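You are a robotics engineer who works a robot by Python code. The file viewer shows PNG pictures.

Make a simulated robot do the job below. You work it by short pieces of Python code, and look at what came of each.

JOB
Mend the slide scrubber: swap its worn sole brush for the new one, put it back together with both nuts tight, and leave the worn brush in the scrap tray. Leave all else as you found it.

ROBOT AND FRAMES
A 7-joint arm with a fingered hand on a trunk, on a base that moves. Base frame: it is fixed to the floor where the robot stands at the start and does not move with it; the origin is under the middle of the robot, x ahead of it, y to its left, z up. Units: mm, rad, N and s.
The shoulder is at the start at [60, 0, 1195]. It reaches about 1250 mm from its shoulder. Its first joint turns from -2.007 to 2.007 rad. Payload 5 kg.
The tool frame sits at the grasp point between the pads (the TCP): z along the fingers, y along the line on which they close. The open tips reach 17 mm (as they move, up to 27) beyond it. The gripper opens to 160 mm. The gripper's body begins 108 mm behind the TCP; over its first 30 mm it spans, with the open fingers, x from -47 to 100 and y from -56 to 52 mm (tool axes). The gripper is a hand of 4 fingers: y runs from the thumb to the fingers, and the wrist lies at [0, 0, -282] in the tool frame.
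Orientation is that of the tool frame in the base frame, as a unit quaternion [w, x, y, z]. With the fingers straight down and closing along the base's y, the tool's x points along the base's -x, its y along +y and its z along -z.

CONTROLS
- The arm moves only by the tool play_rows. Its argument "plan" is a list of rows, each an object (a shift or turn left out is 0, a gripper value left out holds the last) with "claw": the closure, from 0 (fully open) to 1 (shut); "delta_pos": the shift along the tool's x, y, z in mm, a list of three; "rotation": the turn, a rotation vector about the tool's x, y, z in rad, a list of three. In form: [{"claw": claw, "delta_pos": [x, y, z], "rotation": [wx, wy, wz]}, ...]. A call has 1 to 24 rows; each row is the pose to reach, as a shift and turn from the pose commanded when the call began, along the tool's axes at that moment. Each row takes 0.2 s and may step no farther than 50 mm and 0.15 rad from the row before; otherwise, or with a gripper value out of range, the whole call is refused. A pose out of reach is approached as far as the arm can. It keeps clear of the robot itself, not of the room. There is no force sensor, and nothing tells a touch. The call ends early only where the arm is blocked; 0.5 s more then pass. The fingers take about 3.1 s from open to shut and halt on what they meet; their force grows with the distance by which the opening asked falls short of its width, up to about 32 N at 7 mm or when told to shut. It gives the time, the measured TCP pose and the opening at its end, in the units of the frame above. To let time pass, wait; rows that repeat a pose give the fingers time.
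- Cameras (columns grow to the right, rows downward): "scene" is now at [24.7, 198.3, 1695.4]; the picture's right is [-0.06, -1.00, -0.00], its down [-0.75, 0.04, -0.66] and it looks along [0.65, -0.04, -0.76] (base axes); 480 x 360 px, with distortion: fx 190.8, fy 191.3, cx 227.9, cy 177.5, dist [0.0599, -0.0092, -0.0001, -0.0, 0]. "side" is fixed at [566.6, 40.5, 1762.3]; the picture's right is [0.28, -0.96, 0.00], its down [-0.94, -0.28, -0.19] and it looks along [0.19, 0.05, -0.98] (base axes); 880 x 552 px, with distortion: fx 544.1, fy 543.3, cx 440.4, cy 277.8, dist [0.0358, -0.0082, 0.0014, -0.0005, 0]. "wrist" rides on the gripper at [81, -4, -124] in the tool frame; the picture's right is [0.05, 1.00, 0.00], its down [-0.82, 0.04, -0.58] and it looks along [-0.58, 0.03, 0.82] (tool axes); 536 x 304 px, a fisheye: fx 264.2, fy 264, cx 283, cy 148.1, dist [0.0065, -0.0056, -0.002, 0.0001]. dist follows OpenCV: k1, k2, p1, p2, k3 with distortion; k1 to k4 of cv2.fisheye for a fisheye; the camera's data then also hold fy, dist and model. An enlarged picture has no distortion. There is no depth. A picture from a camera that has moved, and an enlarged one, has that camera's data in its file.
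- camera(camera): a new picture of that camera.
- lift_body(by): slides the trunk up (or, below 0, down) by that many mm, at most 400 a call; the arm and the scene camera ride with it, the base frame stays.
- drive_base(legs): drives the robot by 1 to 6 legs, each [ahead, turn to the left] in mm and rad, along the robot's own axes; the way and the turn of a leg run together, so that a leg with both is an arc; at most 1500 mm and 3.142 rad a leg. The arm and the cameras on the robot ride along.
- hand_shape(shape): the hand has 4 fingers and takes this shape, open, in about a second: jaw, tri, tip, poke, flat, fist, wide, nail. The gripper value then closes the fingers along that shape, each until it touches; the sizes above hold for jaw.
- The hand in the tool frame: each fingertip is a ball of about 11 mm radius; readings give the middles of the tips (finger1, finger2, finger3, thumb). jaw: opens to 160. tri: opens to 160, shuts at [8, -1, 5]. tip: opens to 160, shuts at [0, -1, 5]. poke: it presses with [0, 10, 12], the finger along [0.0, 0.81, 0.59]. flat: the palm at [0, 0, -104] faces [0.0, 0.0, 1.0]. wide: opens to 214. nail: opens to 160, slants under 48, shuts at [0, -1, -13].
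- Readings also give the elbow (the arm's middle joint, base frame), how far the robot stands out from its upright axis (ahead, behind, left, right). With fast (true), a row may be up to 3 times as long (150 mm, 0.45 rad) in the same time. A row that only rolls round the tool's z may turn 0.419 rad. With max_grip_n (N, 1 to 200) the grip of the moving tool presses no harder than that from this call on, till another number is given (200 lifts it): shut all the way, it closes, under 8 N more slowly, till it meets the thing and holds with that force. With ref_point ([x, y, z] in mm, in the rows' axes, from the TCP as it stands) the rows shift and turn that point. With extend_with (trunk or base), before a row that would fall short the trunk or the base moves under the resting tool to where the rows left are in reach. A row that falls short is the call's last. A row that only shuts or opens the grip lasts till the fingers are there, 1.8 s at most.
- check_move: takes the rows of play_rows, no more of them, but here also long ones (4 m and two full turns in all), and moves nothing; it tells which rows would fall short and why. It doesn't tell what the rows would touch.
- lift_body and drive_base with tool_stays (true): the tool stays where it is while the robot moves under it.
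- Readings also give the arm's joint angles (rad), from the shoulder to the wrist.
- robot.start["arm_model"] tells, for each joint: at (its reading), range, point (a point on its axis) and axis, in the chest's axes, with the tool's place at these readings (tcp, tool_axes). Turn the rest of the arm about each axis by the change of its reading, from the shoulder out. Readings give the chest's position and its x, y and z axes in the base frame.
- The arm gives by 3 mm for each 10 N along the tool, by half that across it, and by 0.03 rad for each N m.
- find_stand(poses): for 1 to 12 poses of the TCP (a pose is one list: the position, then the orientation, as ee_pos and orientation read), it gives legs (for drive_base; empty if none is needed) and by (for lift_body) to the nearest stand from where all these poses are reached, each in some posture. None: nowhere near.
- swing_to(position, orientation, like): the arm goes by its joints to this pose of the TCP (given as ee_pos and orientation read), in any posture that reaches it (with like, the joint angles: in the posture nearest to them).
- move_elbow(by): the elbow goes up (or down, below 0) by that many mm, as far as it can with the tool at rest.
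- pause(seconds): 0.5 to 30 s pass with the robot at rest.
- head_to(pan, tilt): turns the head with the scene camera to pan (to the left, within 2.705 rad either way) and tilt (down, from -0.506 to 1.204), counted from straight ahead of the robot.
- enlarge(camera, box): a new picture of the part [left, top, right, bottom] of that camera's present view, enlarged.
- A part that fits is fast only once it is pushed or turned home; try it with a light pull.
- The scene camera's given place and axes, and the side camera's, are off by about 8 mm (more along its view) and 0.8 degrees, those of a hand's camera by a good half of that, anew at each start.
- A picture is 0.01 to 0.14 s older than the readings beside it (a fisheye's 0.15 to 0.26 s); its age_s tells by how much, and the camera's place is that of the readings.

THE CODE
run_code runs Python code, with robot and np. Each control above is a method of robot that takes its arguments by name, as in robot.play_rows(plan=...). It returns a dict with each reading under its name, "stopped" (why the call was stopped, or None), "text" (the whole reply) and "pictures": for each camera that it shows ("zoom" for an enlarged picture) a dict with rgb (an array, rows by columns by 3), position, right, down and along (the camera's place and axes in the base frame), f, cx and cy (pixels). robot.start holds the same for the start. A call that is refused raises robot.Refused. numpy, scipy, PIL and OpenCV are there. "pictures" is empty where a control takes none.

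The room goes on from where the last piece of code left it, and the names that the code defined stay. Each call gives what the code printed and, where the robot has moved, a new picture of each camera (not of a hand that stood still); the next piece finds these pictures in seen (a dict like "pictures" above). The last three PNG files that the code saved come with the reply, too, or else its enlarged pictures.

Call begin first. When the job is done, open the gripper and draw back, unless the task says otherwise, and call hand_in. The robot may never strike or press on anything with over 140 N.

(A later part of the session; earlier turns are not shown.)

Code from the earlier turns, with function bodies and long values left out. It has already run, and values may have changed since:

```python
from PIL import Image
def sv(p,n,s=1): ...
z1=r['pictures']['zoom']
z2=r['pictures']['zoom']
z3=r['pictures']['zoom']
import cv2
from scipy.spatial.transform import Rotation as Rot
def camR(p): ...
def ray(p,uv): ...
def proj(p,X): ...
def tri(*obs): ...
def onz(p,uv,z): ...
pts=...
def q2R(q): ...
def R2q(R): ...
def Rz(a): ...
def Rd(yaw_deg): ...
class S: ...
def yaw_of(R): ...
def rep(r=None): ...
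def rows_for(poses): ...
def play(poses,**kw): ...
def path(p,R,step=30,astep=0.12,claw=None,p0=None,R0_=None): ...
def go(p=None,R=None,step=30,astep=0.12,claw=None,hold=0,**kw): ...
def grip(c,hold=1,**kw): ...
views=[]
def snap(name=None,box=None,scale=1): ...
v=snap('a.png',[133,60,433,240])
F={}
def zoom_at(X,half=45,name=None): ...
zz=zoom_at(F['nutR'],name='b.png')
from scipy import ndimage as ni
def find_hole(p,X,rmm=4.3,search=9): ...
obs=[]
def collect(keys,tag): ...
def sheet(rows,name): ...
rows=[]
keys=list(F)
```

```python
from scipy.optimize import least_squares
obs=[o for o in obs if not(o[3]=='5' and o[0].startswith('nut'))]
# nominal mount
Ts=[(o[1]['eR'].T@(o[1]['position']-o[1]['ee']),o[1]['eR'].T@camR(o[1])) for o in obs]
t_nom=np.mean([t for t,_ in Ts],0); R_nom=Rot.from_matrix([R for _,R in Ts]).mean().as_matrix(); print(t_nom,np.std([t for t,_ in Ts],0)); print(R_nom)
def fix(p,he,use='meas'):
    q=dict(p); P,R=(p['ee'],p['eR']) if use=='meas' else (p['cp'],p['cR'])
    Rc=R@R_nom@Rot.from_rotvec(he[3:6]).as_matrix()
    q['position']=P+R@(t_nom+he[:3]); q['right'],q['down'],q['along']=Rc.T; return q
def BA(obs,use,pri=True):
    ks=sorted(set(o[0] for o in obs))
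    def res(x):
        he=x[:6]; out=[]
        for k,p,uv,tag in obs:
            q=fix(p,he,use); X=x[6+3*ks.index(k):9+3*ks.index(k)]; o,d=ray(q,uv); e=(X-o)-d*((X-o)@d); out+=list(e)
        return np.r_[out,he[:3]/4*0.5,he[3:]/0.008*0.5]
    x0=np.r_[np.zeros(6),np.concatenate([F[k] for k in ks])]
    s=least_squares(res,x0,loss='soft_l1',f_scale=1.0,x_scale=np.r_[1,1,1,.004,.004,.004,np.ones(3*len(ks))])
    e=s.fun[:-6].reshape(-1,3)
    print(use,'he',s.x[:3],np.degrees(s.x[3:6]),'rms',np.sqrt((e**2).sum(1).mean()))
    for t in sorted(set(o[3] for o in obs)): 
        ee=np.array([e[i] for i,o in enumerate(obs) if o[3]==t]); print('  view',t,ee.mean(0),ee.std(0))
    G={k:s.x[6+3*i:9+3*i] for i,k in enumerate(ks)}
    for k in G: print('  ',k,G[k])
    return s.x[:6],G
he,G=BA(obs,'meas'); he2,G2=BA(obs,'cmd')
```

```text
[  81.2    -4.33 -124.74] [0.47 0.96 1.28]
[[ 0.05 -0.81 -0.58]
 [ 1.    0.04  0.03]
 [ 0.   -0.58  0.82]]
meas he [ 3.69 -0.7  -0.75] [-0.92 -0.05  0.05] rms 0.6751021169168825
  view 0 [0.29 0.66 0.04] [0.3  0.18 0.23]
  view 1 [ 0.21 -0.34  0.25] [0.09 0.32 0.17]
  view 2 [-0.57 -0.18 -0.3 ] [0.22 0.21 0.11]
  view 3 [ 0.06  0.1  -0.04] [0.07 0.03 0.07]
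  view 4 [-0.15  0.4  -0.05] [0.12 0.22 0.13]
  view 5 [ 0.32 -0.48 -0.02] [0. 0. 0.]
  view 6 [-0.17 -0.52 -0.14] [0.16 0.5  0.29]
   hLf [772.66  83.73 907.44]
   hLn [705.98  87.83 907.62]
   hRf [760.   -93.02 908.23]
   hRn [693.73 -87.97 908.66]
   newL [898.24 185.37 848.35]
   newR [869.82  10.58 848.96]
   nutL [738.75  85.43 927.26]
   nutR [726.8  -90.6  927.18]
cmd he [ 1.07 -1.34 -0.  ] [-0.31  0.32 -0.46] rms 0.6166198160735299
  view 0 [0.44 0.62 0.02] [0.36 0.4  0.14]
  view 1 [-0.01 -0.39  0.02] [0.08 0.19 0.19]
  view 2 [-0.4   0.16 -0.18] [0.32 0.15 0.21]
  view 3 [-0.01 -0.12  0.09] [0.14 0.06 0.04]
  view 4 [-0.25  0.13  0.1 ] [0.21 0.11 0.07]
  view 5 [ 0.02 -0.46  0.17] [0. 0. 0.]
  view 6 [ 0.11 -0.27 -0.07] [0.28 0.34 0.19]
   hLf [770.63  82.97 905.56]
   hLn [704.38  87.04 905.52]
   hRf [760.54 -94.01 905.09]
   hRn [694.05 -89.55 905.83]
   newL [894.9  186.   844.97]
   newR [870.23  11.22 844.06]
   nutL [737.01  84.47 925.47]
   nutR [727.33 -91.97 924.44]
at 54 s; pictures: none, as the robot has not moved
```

```python
def fix(p,he,use='pic'):
    q=dict(p)
    if use=='pic':
        Rc0=camR(p); U,_,Vt=np.linalg.svd(Rc0); Rc0=U@Vt
        Rc=Rc0@Rot.from_rotvec(he[3:6]).as_matrix(); q['position']=np.array(p['position'])+Rc0@R_nom.T@he[:3]
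    else:
        P,R=(p['ee'],p['eR']) if use=='meas' else (p['cp'],p['cR'])
        Rc=R@R_nom@Rot.from_rotvec(he[3:6]).as_matrix(); q['position']=P+R@(t_nom+he[:3])
    q['right'],q['down'],q['along']=Rc.T; return q
he,G=BA(obs,'pic')
seen_t=set()
for k,p,uv,t in obs:
    if t in seen_t: continue
    seen_t.add(t)
    print(t,'meas',p['eR'].T@(p['position']-p['ee']),np.degrees(Rot.from_matrix(R_nom.T@p['eR'].T@camR(p)).as_rotvec()),'cmd',p['cR'].T@(p['position']-p['cp']),np.degrees(Rot.from_matrix(R_nom.T@p['cR'].T@camR(p)).as_rotvec()))
r=robot.camera(camera='wrist'); print(r.keys())
```

```text
pic he [0.19 1.06 0.04] [-0.37 -0.27  0.05] rms 0.6003318368697743
  view 0 [ 0.65 -0.05  0.25] [0.24 0.14 0.15]
  view 1 [-0.28 -0.15 -0.16] [0.13 0.21 0.11]
  view 2 [ 0.03  0.38 -0.09] [0.12 0.3  0.14]
  view 3 [-0.19 -0.15  0.01] [0.06 0.21 0.08]
  view 4 [-0.03  0.57 -0.21] [0.16 0.23 0.16]
  view 5 [-0.11 -0.43  0.24] [0. 0. 0.]
  view 6 [-0.21 -0.38  0.14] [0.22 0.56 0.16]
   hLf [772.04  82.61 909.45]
   hLn [707.02  87.22 909.6 ]
   hRf [760.1 -91.5 909.1]
   hRn [694.76 -86.41 909.27]
   newL [895.16 181.79 850.75]
   newR [869.16  11.   849.29]
   nutL [737.76  83.79 931.23]
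   nutR [727.38 -88.93 928.13]
0 meas [  80.95   -3.14 -123.74] [-0.02 -0.06  0.02] cmd [  79.3   -2.3 -123.3] [ 0.09  0.01 -0.07]
1 meas [  80.66   -3.84 -125.94] [-0.15 -0.12  0.08] cmd [  78.9   -2.5 -125.3] [-0.04 -0.05 -0.01]
2 meas [  81.66   -4.55 -125.35] [ 0.06 -0.   -0.03] cmd [  82.05   -3.18 -126.3 ] [0.24 0.07 0.18]
3 meas [  82.01   -4.21 -125.31] [ 0.16  0.04 -0.11] cmd [  83.7   -3.2 -126.7] [ 0.08 -0.12 -0.02]
4 meas [  81.57   -5.85 -125.77] [0.14 0.18 0.03] cmd [  82.87   -4.95 -125.3 ] [-0.12 -0.01 -0.14]
5 meas [  81.23   -4.68 -123.67] [ 0.05 -0.01 -0.09] cmd [  81.4   -6.2 -124. ] [0.15 0.14 0.3 ]
6 meas [  80.94   -5.98 -122.1 ] [-0.02  0.18 -0.03] cmd [  80.82   -6.29 -123.5 ] [ 0.12 -0.08 -0.18]
dict_keys(['stopped', 'text', 'taken', 'pictures'])
at 54 s; pictures: none, as the robot has not moved
```

```python
for i in range(4):
    r=robot.pause(seconds=0.5); S.r=r; p=snap()
    print(r['ee_pos'],r['orientation'],p['position'],p['eR'].T@(p['position']-p['ee']),np.degrees(Rot.from_matrix(R_nom.T@p['eR'].T@camR(p)).as_rotvec()))
for i in range(4):
    go(S.p+[0,0,10],hold=1); r=go(S.p-[0,0,10],hold=2); p=snap()
    print('mv',r['ee_pos'],r['orientation'],p['position'],p['eR'].T@(p['position']-p['ee']),list(r['pictures']))
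    r=robot.pause(seconds=0.5); S.r=r; p=snap()
    print('  ',r['ee_pos'],r['orientation'],p['position'],p['eR'].T@(p['position']-p['ee']))
```

```text
[730.8, 30.4, 1001.1] [-0.002, 0.924, -0.383, 0.002] [ 791.6  -22.9 1123.5] [  80.94   -5.98 -122.2 ] [-0.02  0.22 -0.08]
[730.8, 30.4, 1001.2] [-0.002, 0.924, -0.383, 0.002] [ 791.7  -22.9 1123.5] [  81.01   -6.05 -122.1 ] [-0.02  0.23 -0.08]
[730.8, 30.4, 1001.2] [-0.002, 0.924, -0.383, 0.002] [ 791.7  -22.9 1123.5] [  81.01   -6.05 -122.1 ] [-0.02  0.23 -0.08]
[730.8, 30.4, 1001.2] [-0.002, 0.924, -0.383, 0.002] [ 791.7  -22.9 1123.5] [  81.01   -6.05 -122.1 ] [-0.02  0.23 -0.08]
mv [731.5, 31.8, 1000.6] [-0.002, 0.924, -0.383, 0.001] [ 791.8  -22.6 1123.3] [  81.14   -4.76 -122.65] []
   [731.7, 31.8, 1000.4] [-0.002, 0.924, -0.383, 0.002] [ 792.   -22.6 1123.2] [  81.37   -4.85 -122.6 ]
mv [729.5, 30.0, 999.7] [-0.002, 0.924, -0.383, 0.001] [ 790.4  -24.6 1124.4] [  81.71   -5.05 -124.65] []
   [729.6, 29.9, 999.6] [-0.002, 0.924, -0.383, 0.002] [ 790.6  -24.7 1124.3] [  82.01   -5.22 -124.5 ]
mv [730.9, 30.5, 1000.6] [-0.002, 0.924, -0.383, 0.002] [ 790.9  -23.8 1124.6] [  81.09   -4.72 -123.8 ] []
   [731.2, 30.5, 1000.2] [-0.002, 0.924, -0.383, 0.002] [ 791.2  -23.7 1124.3] [  81.02   -4.79 -123.9 ]
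mv [731.0, 30.5, 999.3] [-0.002, 0.924, -0.383, 0.001] [ 789.8  -23.1 1123.9] [  79.52   -4.27 -124.56] []
   [731.3, 30.3, 999.1] [-0.002, 0.924, -0.383, 0.002] [ 790.   -23.3 1123.7] [  79.68   -4.3  -124.41]
at 63 s; pictures: scene, wrist, side
```

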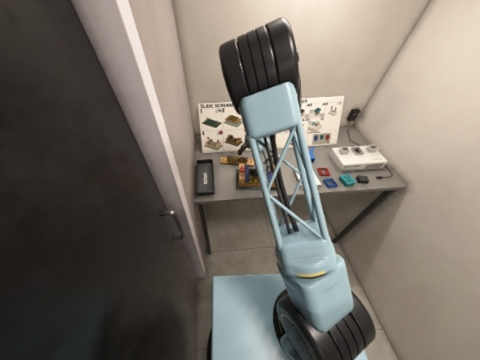

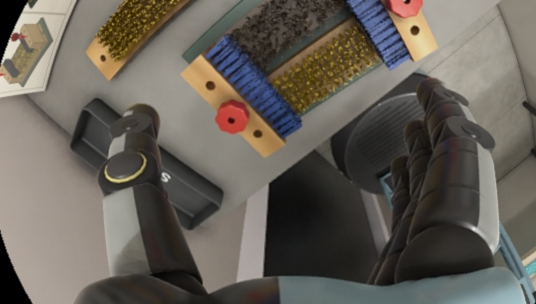

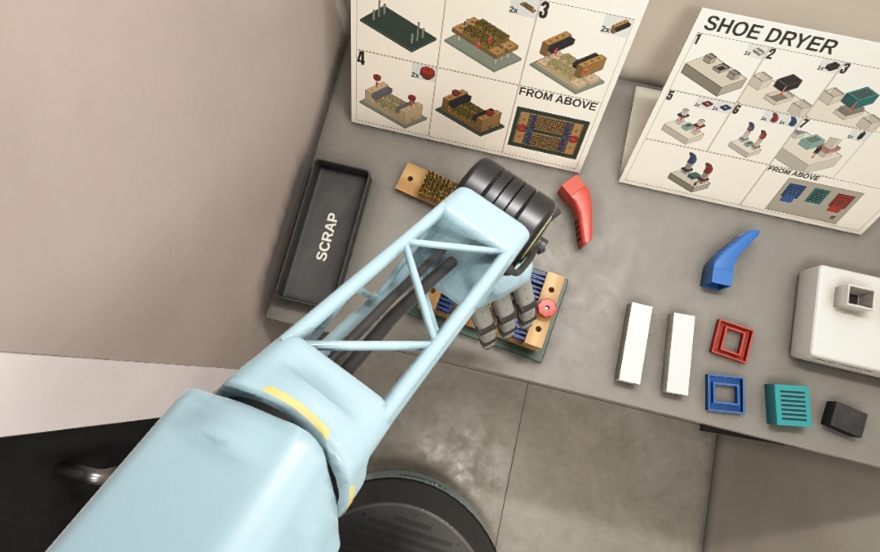

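```python
F.update({k:(G[k]+G2[k])/2 for k in G})
def find_hole(p,X,rmm=4.3,search=9,nut=False):
    uv=proj(p,X)[0]; c=(np.array(X)-p['position'])@camR(p); s=p['f']/c[2]
    im=p['rgb'].astype(float); g=(im[...,0]-im[...,1]) if nut else im[...,0]; H,W=g.shape
    g=ni.gaussian_filter(g,0.8)
    yy,xx=np.mgrid[:H,:W]; rr=np.hypot(xx-uv[0],yy-uv[1])
    m=rr<search*s
    if m.sum()<50: return None
    bg=np.percentile(g[m],70)
    for th in ([0.65,0.55,0.75] if nut else [0.72,0.62,0.8]):
        b=(g<th*bg); lab,n=ni.label(b); best=None
        for i in np.unique(lab[m]):
            if i==0: continue
            mk=ni.binary_fill_holes(lab==i); a=mk.sum(); ex=np.pi*(rmm*s)**2
            if a<0.3*ex or a>1.7*ex: continue
            if mk[0].any() or mk[-1].any() or mk[:,0].any() or mk[:,-1].any(): continue
            cs=cv2.findContours(mk.astype(np.uint8),cv2.RETR_EXTERNAL,cv2.CHAIN_APPROX_NONE)[0][0]
            if len(cs)<8: continue
            (cx,cy),(w,h),ang=cv2.fitEllipse(cs); fill=a/(np.pi*(w+1)*(h+1)/4)
            if abs(fill-1)>0.03: continue
            d=np.hypot(cx-uv[0],cy-uv[1])
            if d<search*s and (best is None or d<best[0]): best=(d,np.array([cx,cy]),(w+1)/s,(h+1)/s)
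        if best is not None: return best
def collect(keys,tag,store=None,half=40):
    store=obs if store is None else store
    rw=snap(); tiles=[]
    for k in keys:
        uv=proj(rw,F[k])[0]
        if not(20<uv[0]<516 and 8<uv[1]<260): continue
        nut=k.startswith('nut')
        z=zoom_at(F[k],half=half); b=find_hole(z,F[k],rmm=3.1 if nut else 4.3,search=8,nut=nut)
        im=z['rgb'].copy()
        if b is not None:
            store.append((k,z,b[1],tag)); cv2.drawMarker(im,tuple(int(round(t)) for t in b[1]),(0,255,0),0,30,2)
        cv2.putText(im,f'{tag}{k}',(5,40),0,1.5,(255,255,0),3)
        tiles.append(cv2.resize(im,(120,120),interpolation=cv2.INTER_AREA))
    return tiles
def Rt(yaw,tx=0,ty=0): return Rd(yaw)@Rot.from_rotvec(np.radians([tx,ty,0])).as_matrix()
rows=[]
plan=[([745,10,1030],Rt(-180)),([790,0,1020],Rt(-180,0,-15)),([740,-10,1060],Rt(-180,0,20)),([730,10,1060],Rt(-135,0,10)),([730,0,1090],Rt(-90,0,10)),([720,0,1050],Rt(-45,0,10)),([730,0,1030],Rt(0,0,22)),([660,0,1010],Rt(0,0,-15)),([700,-30,1040],Rt(0,15,0)),([700,40,1040],Rt(0,-15,0)),([700,0,1060],Rt(40,0,5)),([720,0,1080],Rt(70,0,10))]
for i,(p,R) in enumerate(plan):
    go(p,R,step=30,astep=0.14,hold=2); S.r=robot.pause(seconds=0.5); print(i,S.r['ee_pos'],S.r['elbow'],S.r['joint angles']); rows.append(collect(keys,'b%d'%i))
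sheet(rows,'a.png')
```

```text
0 [746.4, 11.3, 1029.3] [374.7, 82.7, 1576.3] [-0.307, 0.623, -0.4, 1.71, 0.3, 0.867, 1.351]
1 [790.4, -1.3, 1019.2] [455.9, 71.7, 1493.0] [-0.213, 0.845, -0.361, 1.326, 0.26, 1.285, 1.395]
2 [740.8, -10.2, 1060.9] [301.5, 49.2, 1631.1] [-0.258, 0.433, -0.333, 1.983, 0.361, 0.417, 1.244]
3 [730.9, 10.9, 1060.4] [329.6, 4.0, 1618.6] [-0.028, 0.482, -0.082, 1.834, 0.251, 0.726, 0.562]
4 [729.8, 1.5, 1090.7] [336.1, -36.3, 1612.7] [0.152, 0.504, 0.108, 1.716, 0.155, 0.941, -0.15]
5 [721.1, 1.0, 1049.8] [370.5, -62.0, 1582.1] [0.232, 0.6, 0.255, 1.669, -0.021, 1.012, -0.787]
6 [730.3, 0.5, 1029.3] [439.4, -72.8, 1514.8] [0.234, 0.796, 0.375, 1.429, -0.237, 1.354, -1.388]
7 [660.8, 1.1, 1009.9] [296.4, -52.6, 1635.7] [0.278, 0.417, 0.325, 2.147, -0.372, 0.36, -1.236]
8 [700.8, -29.7, 1040.1] [348.0, -19.6, 1607.5] [0.096, 0.529, 0.211, 1.834, -0.487, 0.873, -1.152]
9 [700.8, 41.1, 1041.3] [341.7, -109.8, 1594.3] [0.443, 0.572, 0.515, 1.834, -0.014, 0.796, -1.562]
10 [698.8, 2.2, 1060.2] [349.9, -84.0, 1597.7] [0.363, 0.567, 0.518, 1.766, -0.384, 0.984, -1.937]
11 [721.7, 1.9, 1080.2] [359.4, -85.3, 1588.5] [0.361, 0.599, 0.593, 1.698, -0.536, 1.087, -2.339]
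at 88 s; pictures: scene, wrist, side, a.png
```

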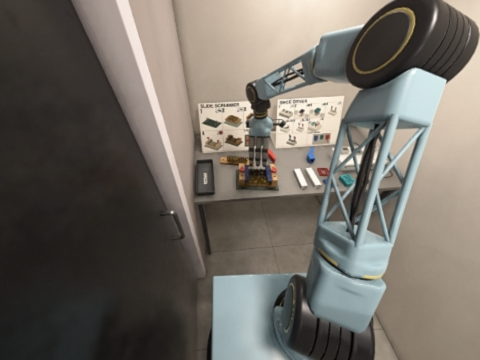

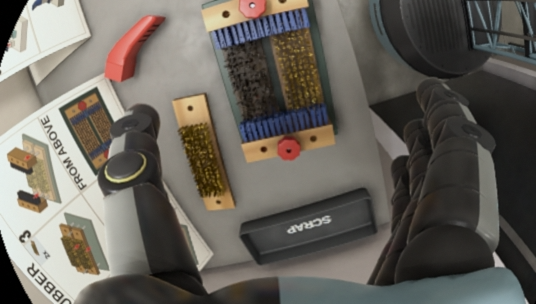

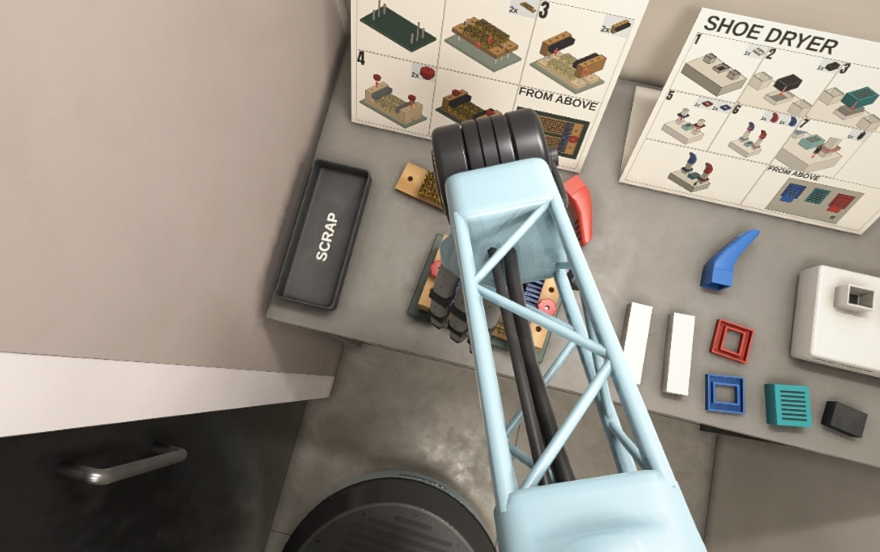

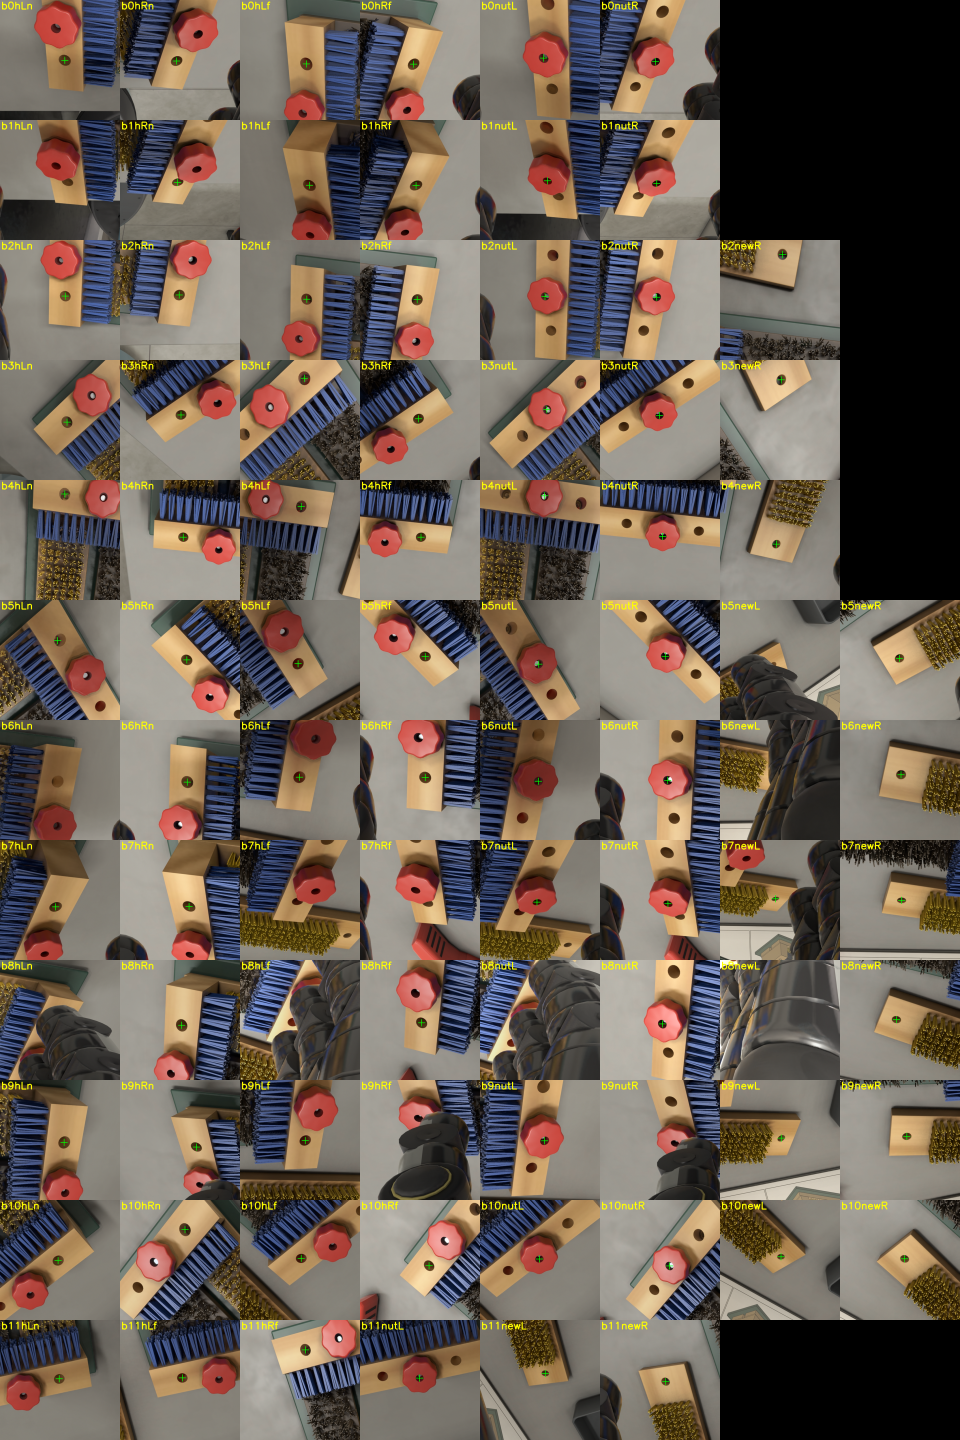

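```python
obsb=[o for o in obs if o[3].startswith('b') or not o[0].startswith('nut')]
tags=sorted(set(o[3] for o in obsb)); V={t:[o[1] for o in obsb if o[3]==t][0] for t in tags}
def orth(R): U,_,Vt=np.linalg.svd(R); return U@Vt
t_nom=np.mean([V[t]['eR'].T@(V[t]['position']-V[t]['ee']) for t in tags],0); R_nom=Rot.from_matrix([V[t]['eR'].T@orth(camR(V[t])) for t in tags]).mean().as_matrix()
print(t_nom,R_nom)
def ndc(p,uv): return np.array([(uv[0]-p['cx'])/p['f'],(uv[1]-p['cy'])/p['f'],1.])
ks=sorted(set(o[0] for o in obsb))
O_k=np.array([ks.index(o[0]) for o in obsb]);O_t=np.array([tags.index(o[3]) for o in obsb]);O_d=np.array([ndc(o[1],o[2]) for o in obsb]);O_d/=np.linalg.norm(O_d,axis=1)[:,None]
Pm=np.array([V[t]['ee'] for t in tags]);Rm=Rot.from_matrix([V[t]['eR'] for t in tags]);Pc=np.array([V[t]['position'] for t in tags]);Rc=Rot.from_matrix([orth(camR(V[t])) for t in tags])
Pcmd=np.array([V[t]['cp'] for t in tags]);Rcmd=Rot.from_matrix([V[t]['cR'] for t in tags])
nT=len(tags);Rn=Rot.from_matrix(R_nom)
def unpack(x):
    he=x[:6];D=x[6:6+6*nT].reshape(-1,6);X=x[6+6*nT:].reshape(-1,3)
    P=Pm+D[:,:3];R=Rot.from_rotvec(D[:,3:]/500)*Rm
    return he,P,R,X
def res(x):
    he,P,R,X=unpack(x)
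    C=P+R.apply(t_nom+he[:3]);RC=R*Rn*Rot.from_rotvec(he[3:]/500)
    d=RC[O_t].apply(O_d);w=X[O_k]-C[O_t];e=w-d*(w*d).sum(1)[:,None]
    sr=np.radians(0.11)
    return np.r_[e.ravel()/0.12,((P-Pm)/0.7).ravel(),((R*Rm.inv()).as_rotvec()/sr).ravel(),((P+R.apply(t_nom)-Pc)/0.7).ravel(),((R*Rn*Rc.inv()).as_rotvec()/sr).ravel(),he[:3]/4,he[3:]/500/0.008]
x0=np.r_[np.zeros(6+6*nT),np.concatenate([F[k] for k in ks])]
s=least_squares(res,x0,loss='soft_l1',f_scale=2)
he_,P,R,X=unpack(s.x); cov=np.linalg.inv(s.jac.T@s.jac); sd=np.sqrt(np.diag(cov))
e=s.fun[:3*len(obsb)].reshape(-1,3)*0.12
print('he',he_[:3],np.degrees(he_[3:]/500),'sd',sd[:3],np.degrees(sd[3:6]/500),'rms',np.sqrt((e**2).sum(1).mean()),np.abs(e).max())
for i,k in enumerate(ks): print(k,X[i],sd[6+6*nT+3*i:9+6*nT+3*i])
dp=P-Pcmd;dr=np.degrees((R*Rcmd.inv()).as_rotvec())
for i,t in enumerate(tags): print(t,dp[i],dr[i])
print(dp.mean(0),dp.std(0),dr.mean(0),dr.std(0)); print('meas-cmd',(Pm-Pcmd).mean(0),(Pm-Pcmd).std(0))
G={k:X[i].copy() for i,k in enumerate(ks)}
```

```text
[  81.54   -4.5  -124.52] [[ 0.05 -0.82 -0.58]
 [ 1.    0.04  0.03]
 [-0.   -0.58  0.82]]
he [ 0.16 -0.37 -7.24] [-0.3   0.   -0.21] sd [0.41 0.27 0.93] [0.04 0.07 0.11] rms 0.18001274632361713 1.4935452132168976
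hLf [771.76  83.44 914.51] [0.29 0.35 0.82]
hLn [706.01  87.7  914.58] [0.26 0.34 0.82]
hRf [760.34 -91.88 914.42] [0.28 0.34 0.82]
hRn [694.59 -87.51 914.53] [0.26 0.32 0.82]
newL [896.14 185.44 854.18] [0.8  0.81 1.03]
newR [869.7   11.63 854.09] [0.53 0.37 0.98]
nutL [738.91  85.59 933.35] [0.26 0.33 0.8 ]
nutR [727.42 -89.68 933.38] [0.25 0.32 0.8 ]
0 [ 2.32  2.13 -0.96] [-0.    0.01  0.02]
1 [1.27 1.34 0.87] [-0.02 -0.09 -0.  ]
2 [0.37 1.75 0.44] [ 0.25  0.05 -0.18]
3 [0.89 1.68 1.25] [-0.06  0.12 -0.17]
4 [0.52 1.19 0.29] [-0.05  0.27 -0.07]
5 [ 0.28  0.84 -0.1 ] [-0.32 -0.09 -0.2 ]
6 [0.62 0.52 0.32] [ 0.14 -0.21  0.13]
b0 [ 1.79  1.09 -0.27] [-0.11 -0.03 -0.08]
b1 [ 0.88  0.02 -0.09] [ 0.    0.11 -0.09]
b10 [0.86 1.26 0.63] [ 0.07  0.26 -0.19]
b11 [1.88 1.38 0.03] [0.21 0.1  0.04]
b2 [ 1.7  -0.01  0.77] [-0.02 -0.09 -0.24]
b3 [ 1.29  0.97 -0.26] [-0.05  0.15 -0.04]
b4 [0.51 1.47 0.49] [ 0.15  0.09 -0.  ]
b5 [1.53 2.08 0.34] [0.17 0.13 0.08]
b6 [0.62 0.56 0.22] [0.04 0.1  0.09]
b7 [ 1.23  1.27 -0.79] [0.08 0.12 0.2 ]
b8 [1.32 0.53 0.26] [-0.04  0.06  0.12]
b9 [1.5  1.21 0.65] [-0.08  0.07  0.11]
[1.13 1.12 0.22] [0.56 0.59 0.53] [ 0.02  0.06 -0.03] [0.13 0.12 0.13]
meas-cmd [0.71 0.94 0.18] [0.64 0.79 0.71]
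at 88 s; pictures: none, as the robot has not moved
```

```python
S.p=S.p+np.array([0.9,1.0,0.2])
HE_t=t_nom+he_[:3]; HE_R=R_nom@Rot.from_rotvec(he_[3:]/500).as_matrix()
def truepose(p,wc=1.0):
    Rp=orth(camR(p))@R_nom.T
    R=Rot.from_matrix([p['eR'],Rp,p['cR']]).mean(weights=[1,1,wc+1e-9]).as_matrix()
    P=(p['ee']+(p['position']-R@t_nom)+wc*p['cp'])/(2+wc)
    return P,R
def fx(p,wc=1.0):
    P,R=truepose(p,wc); q=dict(p); q['position']=P+R@HE_t; q['right'],q['down'],q['along']=(R@HE_R).T; q['P']=P;q['R']=R; return q
def toolcam(p):
    q=dict(p); q['position']=HE_t.copy(); q['right'],q['down'],q['along']=HE_R.T; return q
def draw(p,curves,name=None,scale=1.5,col=(0,255,0)):
    im=np.array(Image.fromarray(p['rgb']).resize((int(p['rgb'].shape[1]*scale),int(p['rgb'].shape[0]*scale)),Image.BICUBIC))
    for c in curves:
        uv=(proj(p,c)+0.5)*scale-0.5
        if len(uv)==1: cv2.drawMarker(im,tuple(int(round(t)) for t in uv[0]),col,0,14,1)
        else: cv2.polylines(im,[np.round(uv*16).astype(np.int32)],False,col,1,cv2.LINE_AA,4)
    if name: Image.fromarray(im).save(name)
    return im
def circ(c,r,n=(0,0,1),N=49):
    n=np.array(n,float);n/=np.linalg.norm(n);a=np.cross(n,[1,0.01,0]);a/=np.linalg.norm(a);b=np.cross(n,a);t=np.linspace(0,2*np.pi,N)
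    return np.array(c)+r*(np.outer(np.cos(t),a)+np.outer(np.sin(t),b))
robot.hand_shape(shape='tip'); go([700,-89,1010],Rd(0),hold=1); 
T=[]
for c in [0.75,0.8,0.75,0.8,0.75]:
    r=grip(c,2); 
    if c==0.75:T.append(r['fingertips'])
T=np.mean(T,0);print(T,r['width'])
z=toolcam(snap(None,[203,60,363,200]))
draw(z,[circ(T[i],11,T[i]-HE_t) for i in (1,3)]+[T[1:2],T[3:4]],'a.png')
zn=dict(z); zn['position']=t_nom; zn['right'],zn['down'],zn['along']=R_nom.T
draw(zn,[circ(T[i],11,T[i]-HE_t) for i in (1,3)]+[T[1:2],T[3:4]],'b.png')
```

```text
[[ 30.23 124.17 -14.47]
 [ -0.17  29.83   6.57]
 [-30.07 124.83 -15.03]
 [  0.23 -33.27   3.63]] 39.0
at 99 s; pictures: scene, wrist, side, a.png, b.png
```

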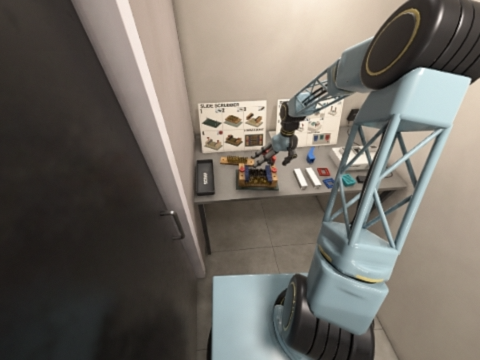

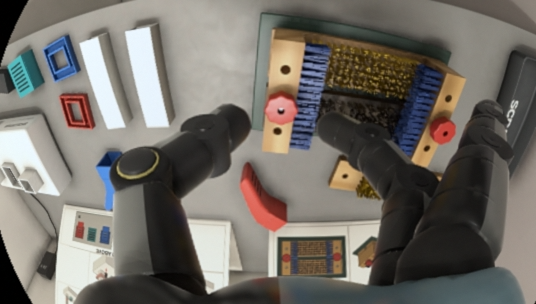

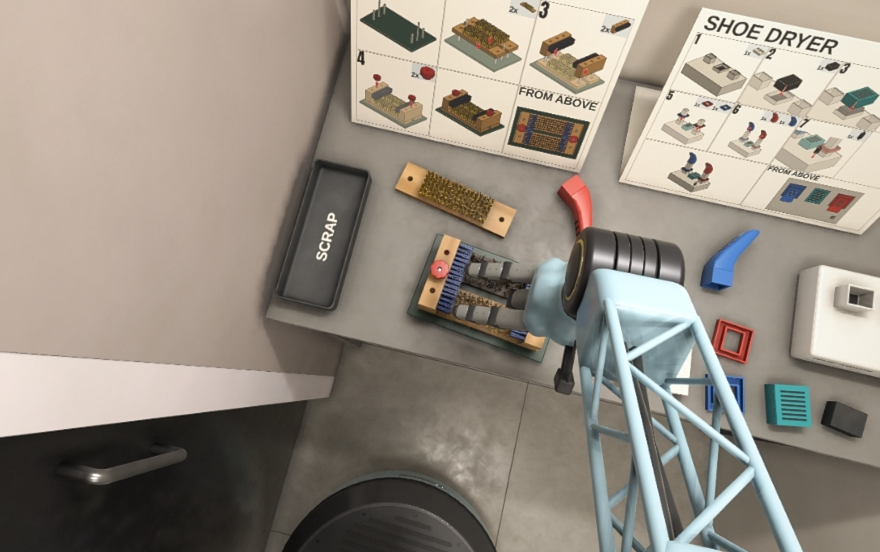

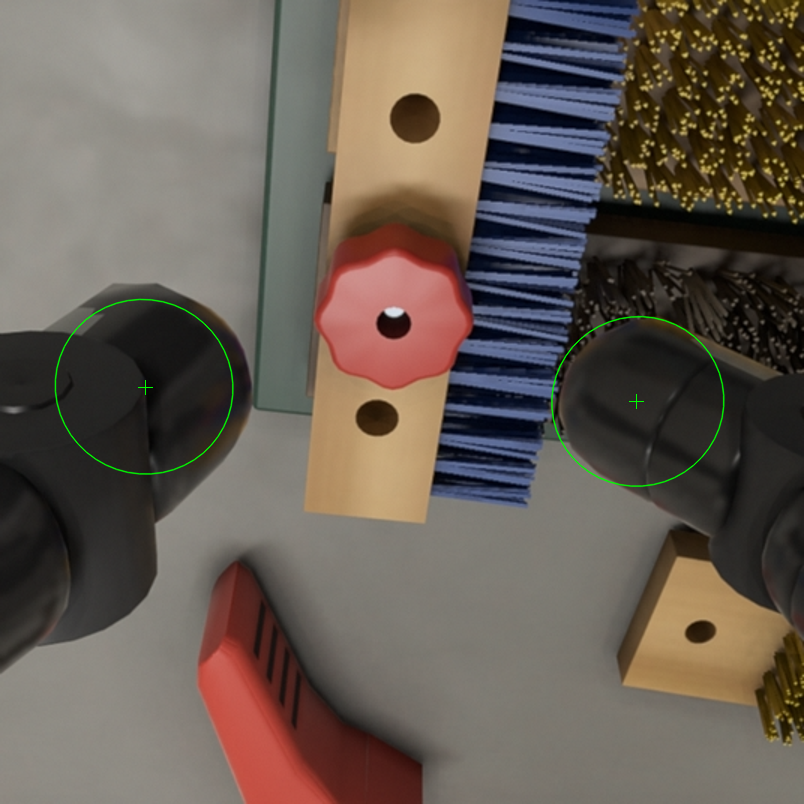

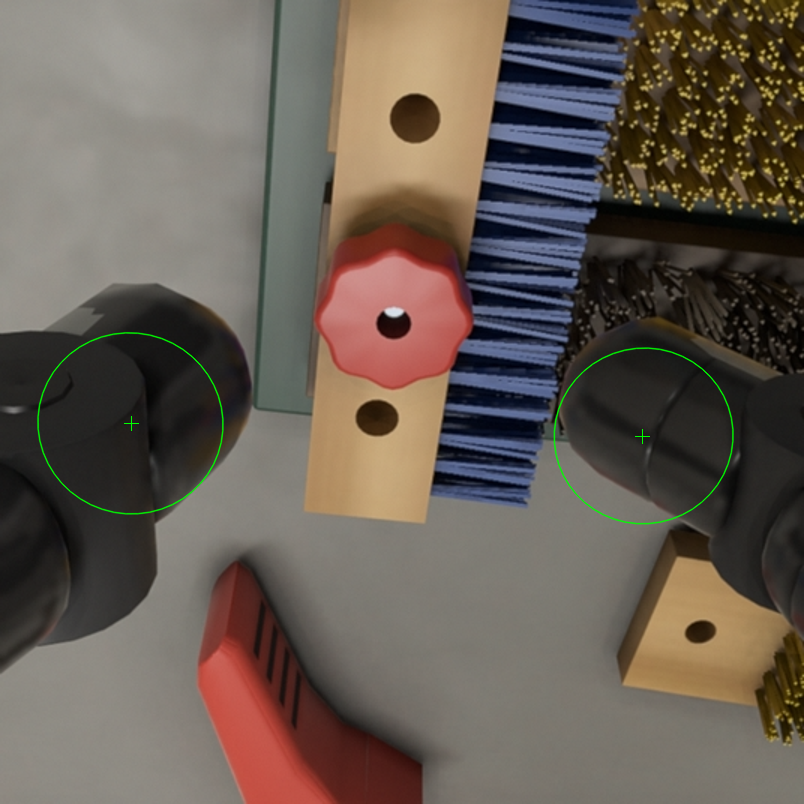

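```python
F.update(G)
robot.hand_shape(shape='jaw'); S.claw=0
go([680,-60,985],Rt(0,0,-20),hold=2); rep()
def zoomc(X,half=45,name=None,scale=1.5):
    rw=fx(snap()); uv=proj(rw,X)[0]
    l=int(np.clip(uv[0]-half,0,536-2*half)); t=int(np.clip(uv[1]-half,0,304-2*half))
    return fx(snap(name,[l,t,l+2*half,t+2*half],scale))
A1=zoomc([700,-85,890],70,'a.png')
A2=zoomc(F['nutR']-[0,0,10],30); 
draw(A2,[circ(F['nutR'],15),circ(F['nutR']-[0,0,12],15),circ(F['nutR'],3.2),circ(F['hRn'],4.3)],'b.png')
A3=zoomc([710,85,890],70,'c.png')
```

```text
t 101.5 pos [680.4, -59.8, 984.8] err [ 0.4  0.2 -0.2] roterr(deg,base) [ 0.02  0.08 -0.11] yaw -0.1 w 159.8 stopped None
   tips [[29.8, 90.1, 6.4], [0.4, 90.1, 5.8], [-29.8, 89.4, 6.4], [-0.5, -92.8, 5.2]] q [0.326, 0.464, 0.25, 2.159, -0.36, 0.197, -1.349]
at 102 s; pictures: scene, wrist, side, a.png, b.png, c.png
```

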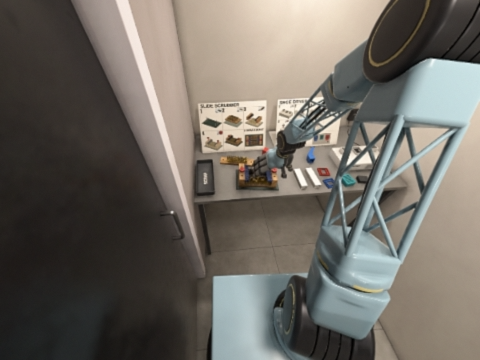

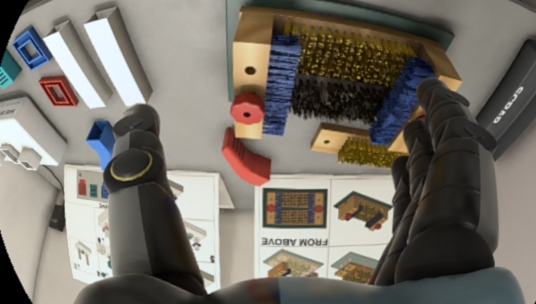

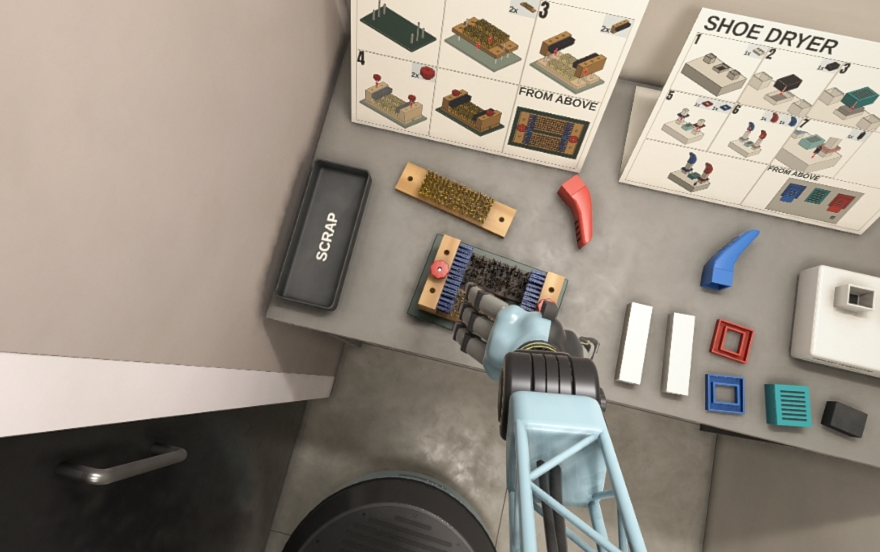

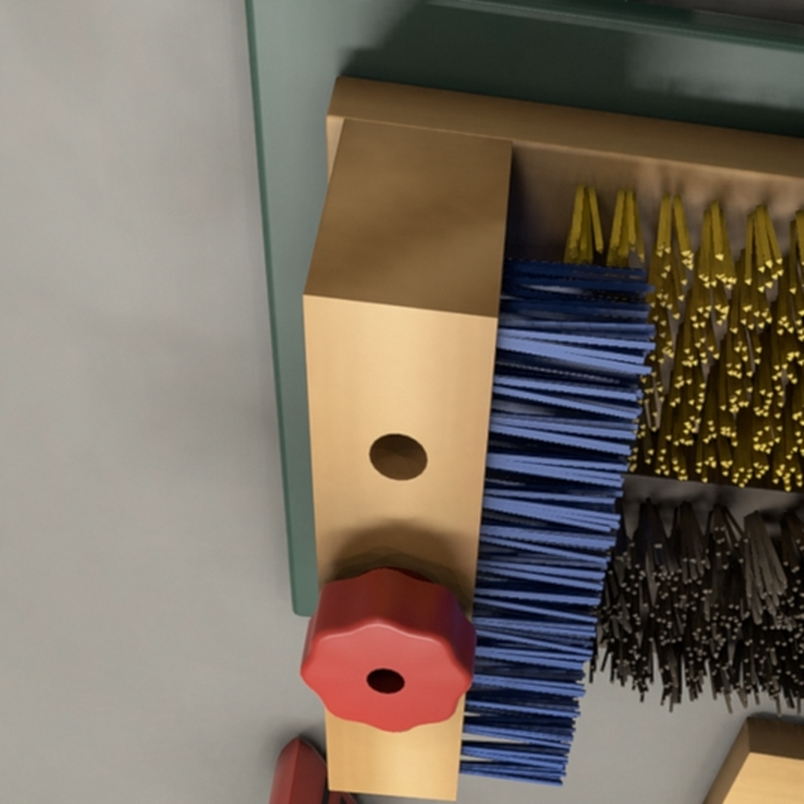

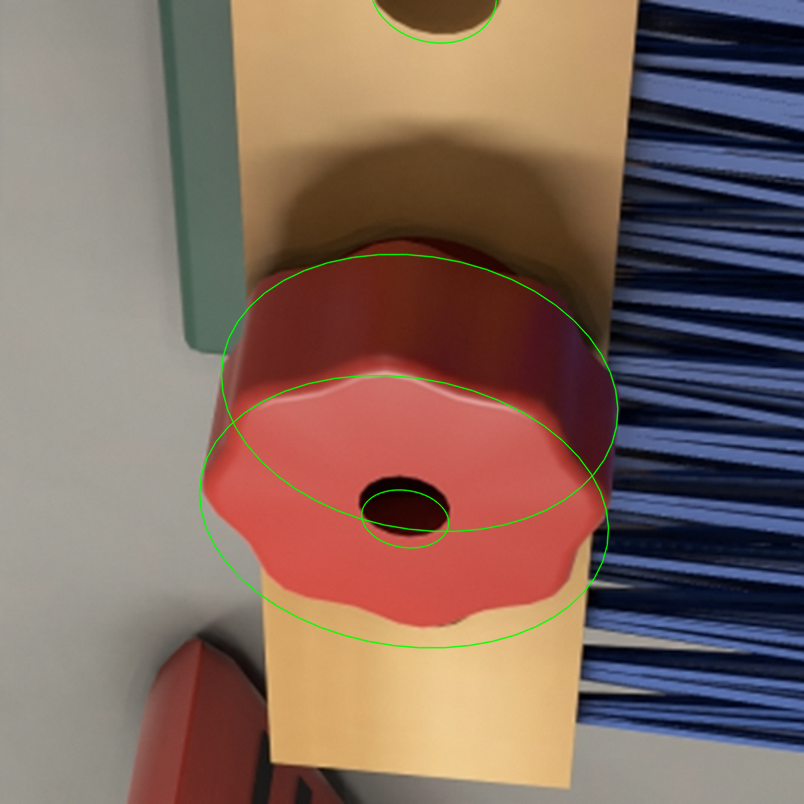

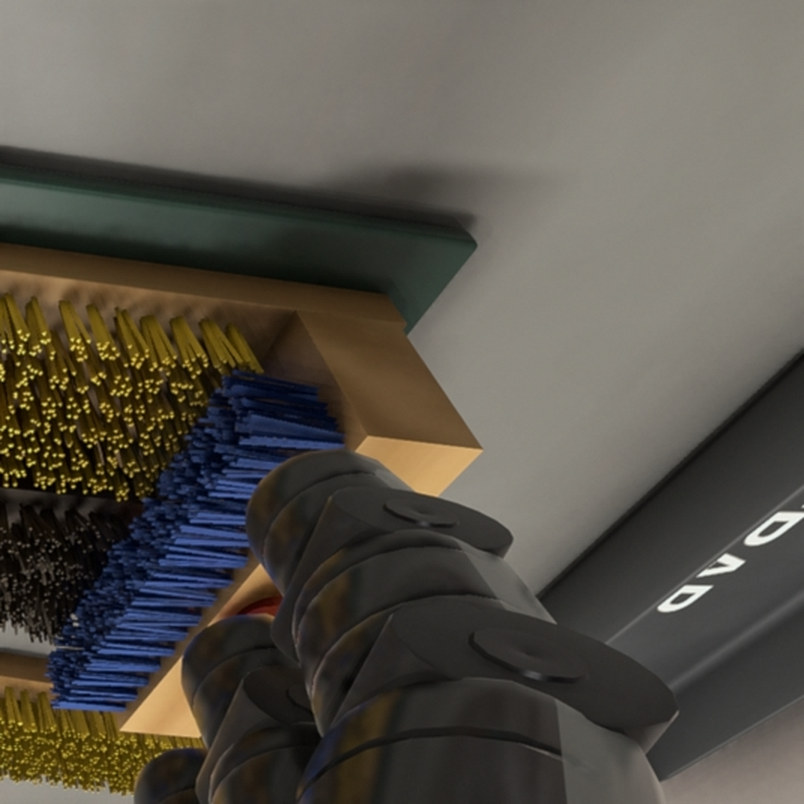

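```python
C0=np.mean([G[k] for k in['hLf','hLn','hRf','hRn']],0); ev=(G['hLf']+G['hLn']-G['hRf']-G['hRn'])/2; print(C0,np.linalg.norm(ev)); ev[2]=0; ev/=np.linalg.norm(ev); eu=np.cross(ev,[0,0,1]); YAW0=np.degrees(np.arctan2(eu[1],eu[0])); print(eu,ev,YAW0)
C0z=np.array([C0[0],C0[1],0])
def loc(X): d=np.array(X)-C0z; return np.array([d@eu,d@ev,d[2]])
def glob(u,v,z): return C0z+u*eu+v*ev+np.array([0,0,z])
for k in G: print(k,loc(G[k]))
def px(uv,s=1.5): return (np.array(uv,float)+0.5)/s-0.5
for uv in [(305,295),(497,317),(329,791),(457,799)]: print('top',loc(onz(A1,px(uv),914.5)))
def onplane(p,uv,X0,n):
    o,d=ray(p,uv); return o+d*((np.array(X0)-o)@n)/(d@n)
X0=onz(A1,px((305,295)),914.5)
for uv in [(345,119),(512,141),(328,115),(338,76)]: print('front',loc(onplane(A1,px(uv),X0,eu)))
# fixed cameras
def refit(p,pairs):
    def ap(x,p):
        q=dict(p); q['position']=p['position']+x[:3]; q['right'],q['down'],q['along']=(Rot.from_rotvec(x[3:]/1000).as_matrix()@orth(camR(p))).T; return q
    def rs(x): return np.r_[np.concatenate([(proj(ap(x,pp),X)[0]-uv)/0.7 for pp,uv,X in pairs]),x[:3]/8,x[3:]/14]
    s=least_squares(rs,np.zeros(6)); print(s.x,s.fun[:-6].std()); return lambda pp: ap(s.x,pp)
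fside=refit(z1,[(z1,np.array(pts[k][0]),G[k]) for k in['nutL','nutR','hLn','hRn','hLf','hRf']]+[(z3,np.array((366,148)),G['newL']),(z3,np.array((591,248)),G['newR'])])
fscene=refit(z2,[(z2,px(pts[k][1],2),G[k]) for k in['nutL','nutR','hLn','hRn']]+[(z2,px((101,175),2),G['newL']),(z2,px((435,201),2),G['newR'])])
Z1,Z2,Z3=fside(z1),fscene(z2),fside(z3)
for k,(a,b) in pts.items(): X,e=tri((Z1,a),(Z2,px(b,2))); print(k,loc(X),e)
for k,(a,b) in {'newFL':((362,107),(76,139)),'newFR':((627,225),(469,168)),'newNR':((595,290),(466,241)),'newNL':((330,171),(63,209))}.items(): print(k,*tri((Z3,a),(Z2,px(b,2))))
Xn=onz(Z2,px((466,241),2),854.1); print(onplane(Z2,px((465,255),2),Xn,eu))
for uv in [(135,101),(270,128),(180,470),(38,432),(15,490),(222,8),(782,133)]: print(uv,onz(Z3,uv,842),onz(Z3,uv,872))
```

```text
[733.18  -2.06 914.51] 175.6373269122877
[ 1.   -0.07  0.  ] [0.07 1.   0.  ] -3.7288061298259865
hLf [ 32.95  87.83 914.51]
hLn [-32.95  87.81 914.58]
hRf [ 32.95 -87.86 914.42]
hRn [-32.95 -87.78 914.53]
newL [150.42 197.7  854.18]
newR [135.35  22.54 854.09]
nutL [  0.02  87.84 933.35]
nutR [ -0.04 -87.8  933.38]
top [ -60.78 -101.2   914.5 ]
top [-60.82 -73.82 914.5 ]
top [  57.86 -101.91  914.5 ]
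top [ 56.85 -73.98 914.5 ]
front [ -60.78 -101.3   864.59]
front [-60.78 -73.73 864.82]
front [ -60.78 -104.14  864.  ]
front [ -60.78 -104.08  850.68]
[ 0.62 -2.76 -3.34 -4.66 -2.31  1.49] 0.3056615459582221
[ 1.78  1.11  1.11 -5.65  6.34 10.89] 0.2699659174284288
nutL [  0.11  87.77 932.82] [0.06, 0.06]
nutR [ -0.02 -87.95 933.05] [0.0, 0.0]
hLn [-32.8   87.94 914.83] [0.04, 0.04]
hRn [-32.92 -87.75 914.54] [0.09, 0.09]
hLf [ 32.61  87.93 915.35] [0.15, 0.15]
hRf [ 32.84 -87.6  915.05] [0.22, 0.22]
baseNL [-73.48 119.19 847.99] [0.65, 0.65]
baseNR [ -72.53 -119.85  846.29] [0.07, 0.07]
baseFL [ 74.12 118.96 848.69] [0.06, 0.06]
sideL_nl [-59.97 101.4  914.07] [0.69, 0.69]
sideL_nr [-59.73  73.28 914.11] [0.23, 0.23]
sideL_fl [ 59.8  101.68 913.73] [0.0, 0.0]
sideR_nr [ -59.83 -101.38  914.58] [0.35, 0.35]
sideR_nl [-59.89 -73.84 914.51] [0.38, 0.38]
sideR_fr [  59.77 -101.88  914.26] [0.26, 0.26]
newFL [925.63 197.82 852.81] [0.04, 0.04]
newFR [893.06  -8.81 855.03] [0.22, 0.22]
newNR [840.8    0.05 853.95] [0.64, 0.64]
newNL [872.45 205.54 853.28] [0.23, 0.23]
[840.41  -1.12 843.77]
(135, 101) [887.13 360.04 842.  ] [876.66 349.5  872.  ]
(270, 128) [895.26 259.11 842.  ] [884.53 251.87 872.  ]
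(180, 470) [638.68 241.83 842.  ] [636.34 235.16 872.  ]
(38, 432) [635.99 344.86 842.  ] [633.74 334.82 872.  ]
(15, 490) [593.34 346.32 842.  ] [592.48 336.22 872.  ]
(222, 8) [975.05 322.16 842.  ] [961.71 312.86 872.  ]
(782, 133) [997.77 -99.71 842.  ] [983.69 -95.21 872.  ]
at 102 s; pictures: none, as the robot has not moved
```

```python
def rect(p,c,half=25,res=0.125):
    # top view on plane z=c[2]; image up = +x, left = +y
    n=int(2*half/res); a=(np.arange(n)+0.5)*res-half; J,I=np.meshgrid(a,a)
    X=np.stack([c[0]-I,c[1]-J,np.full_like(I,c[2])],-1).reshape(-1,3); uv=proj(p,X).reshape(n,n,2).astype(np.float32)
    return cv2.remap(p['rgb'],uv[...,0],uv[...,1],cv2.INTER_LINEAR)
def redmask(im):
    f=im.astype(float); return (f[...,0]>1.55*f[...,1])&(f[...,0]>1.45*f[...,2])&(f[...,1]-f[...,2]<0.10*f[...,0]+4)&(f[...,0]>45)
def nut_phase(p,c):
    m=redmask(p['rgb']).astype(np.float32); th=np.radians(np.arange(0,360,2.)); rs=np.arange(10,18,0.1)
    X=np.array(c)+np.stack([np.outer(np.cos(th),rs),np.outer(np.sin(th),rs),np.full((len(th),len(rs)),-0.7)],-1)
    uv=proj(p,X.reshape(-1,3)).reshape(len(th),len(rs),2).astype(np.float32)
    r=10+cv2.remap(m,uv[...,0],uv[...,1],cv2.INTER_LINEAR).sum(1)*0.1
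    d=np.array(c)-p['position']; a0=np.arctan2(d[1],d[0]); da=(th-a0+np.pi)%(2*np.pi)-np.pi; s=np.abs(da)<np.radians(68)
    A=np.stack([np.ones_like(th),np.cos(th),np.sin(th),np.cos(8*th),np.sin(8*th)],1); k=np.linalg.lstsq(A[s],r[s],rcond=None)[0]
    return np.degrees(np.arctan2(k[4],k[3]))/8%45,np.hypot(k[3],k[4]),r[s].mean()
def look_nut(c,name=None,half=28):
    z=zoomc(c,half); b=find_hole(z,c,rmm=3.2,search=8,nut=True)
    out={'z':z}
    if b is not None:
        o,d=ray(z,b[1]); t=((np.array(c[:2])-o[:2])@d[:2])/(d[:2]@d[:2]); Xv=o+d*t; Xz=onz(z,b[1],c[2])
        ph=nut_phase(z,Xz); out.update(Xv=Xv,Xz=Xz,ph=ph[0],uv=b[1])
        print('nut: on axis',Xv,' at z',Xz,'lobe phase %.1f amp %.2f r %.1f'%ph)
    else: print('nut hole not found')
    if name: sv(z,name,1.3)
    return out
robot.hand_shape(shape='tip'); S.claw=0
NR=G['nutR'].copy(); NL=G['nutL'].copy()
go([NR[0],NR[1],1000],Rd(0),claw=0.65); go([NR[0],NR[1],1000],Rd(-160),astep=0.14,claw=0.65); go([NR[0],NR[1],965],hold=2); rep()
o=look_nut(NR,'a.png'); Image.fromarray(rect(o['z'],NR)).save('b.png')
```

```text
t 109.2 pos [727.0, -89.6, 964.3] err [-0.42  0.08 -0.7 ] roterr(deg,base) [ 0.07  0.25 -0.08] yaw -160.1 w 56.4 stopped None
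   tips [[30.3, 125.3, -14.8], [-0.1, 38.7, 6.5], [-29.8, 124.3, -14.5], [0.0, -41.5, 3.9]] q [-0.103, 0.677, -0.318, 1.77, 0.293, 0.745, 0.857]
nut: on axis [727.78 -90.49 933.85]  at z [727.57 -90.59 933.38] lobe phase 2.1 amp 0.61 r 14.3
at 109 s; pictures: scene, wrist, side, a.png, b.png
```

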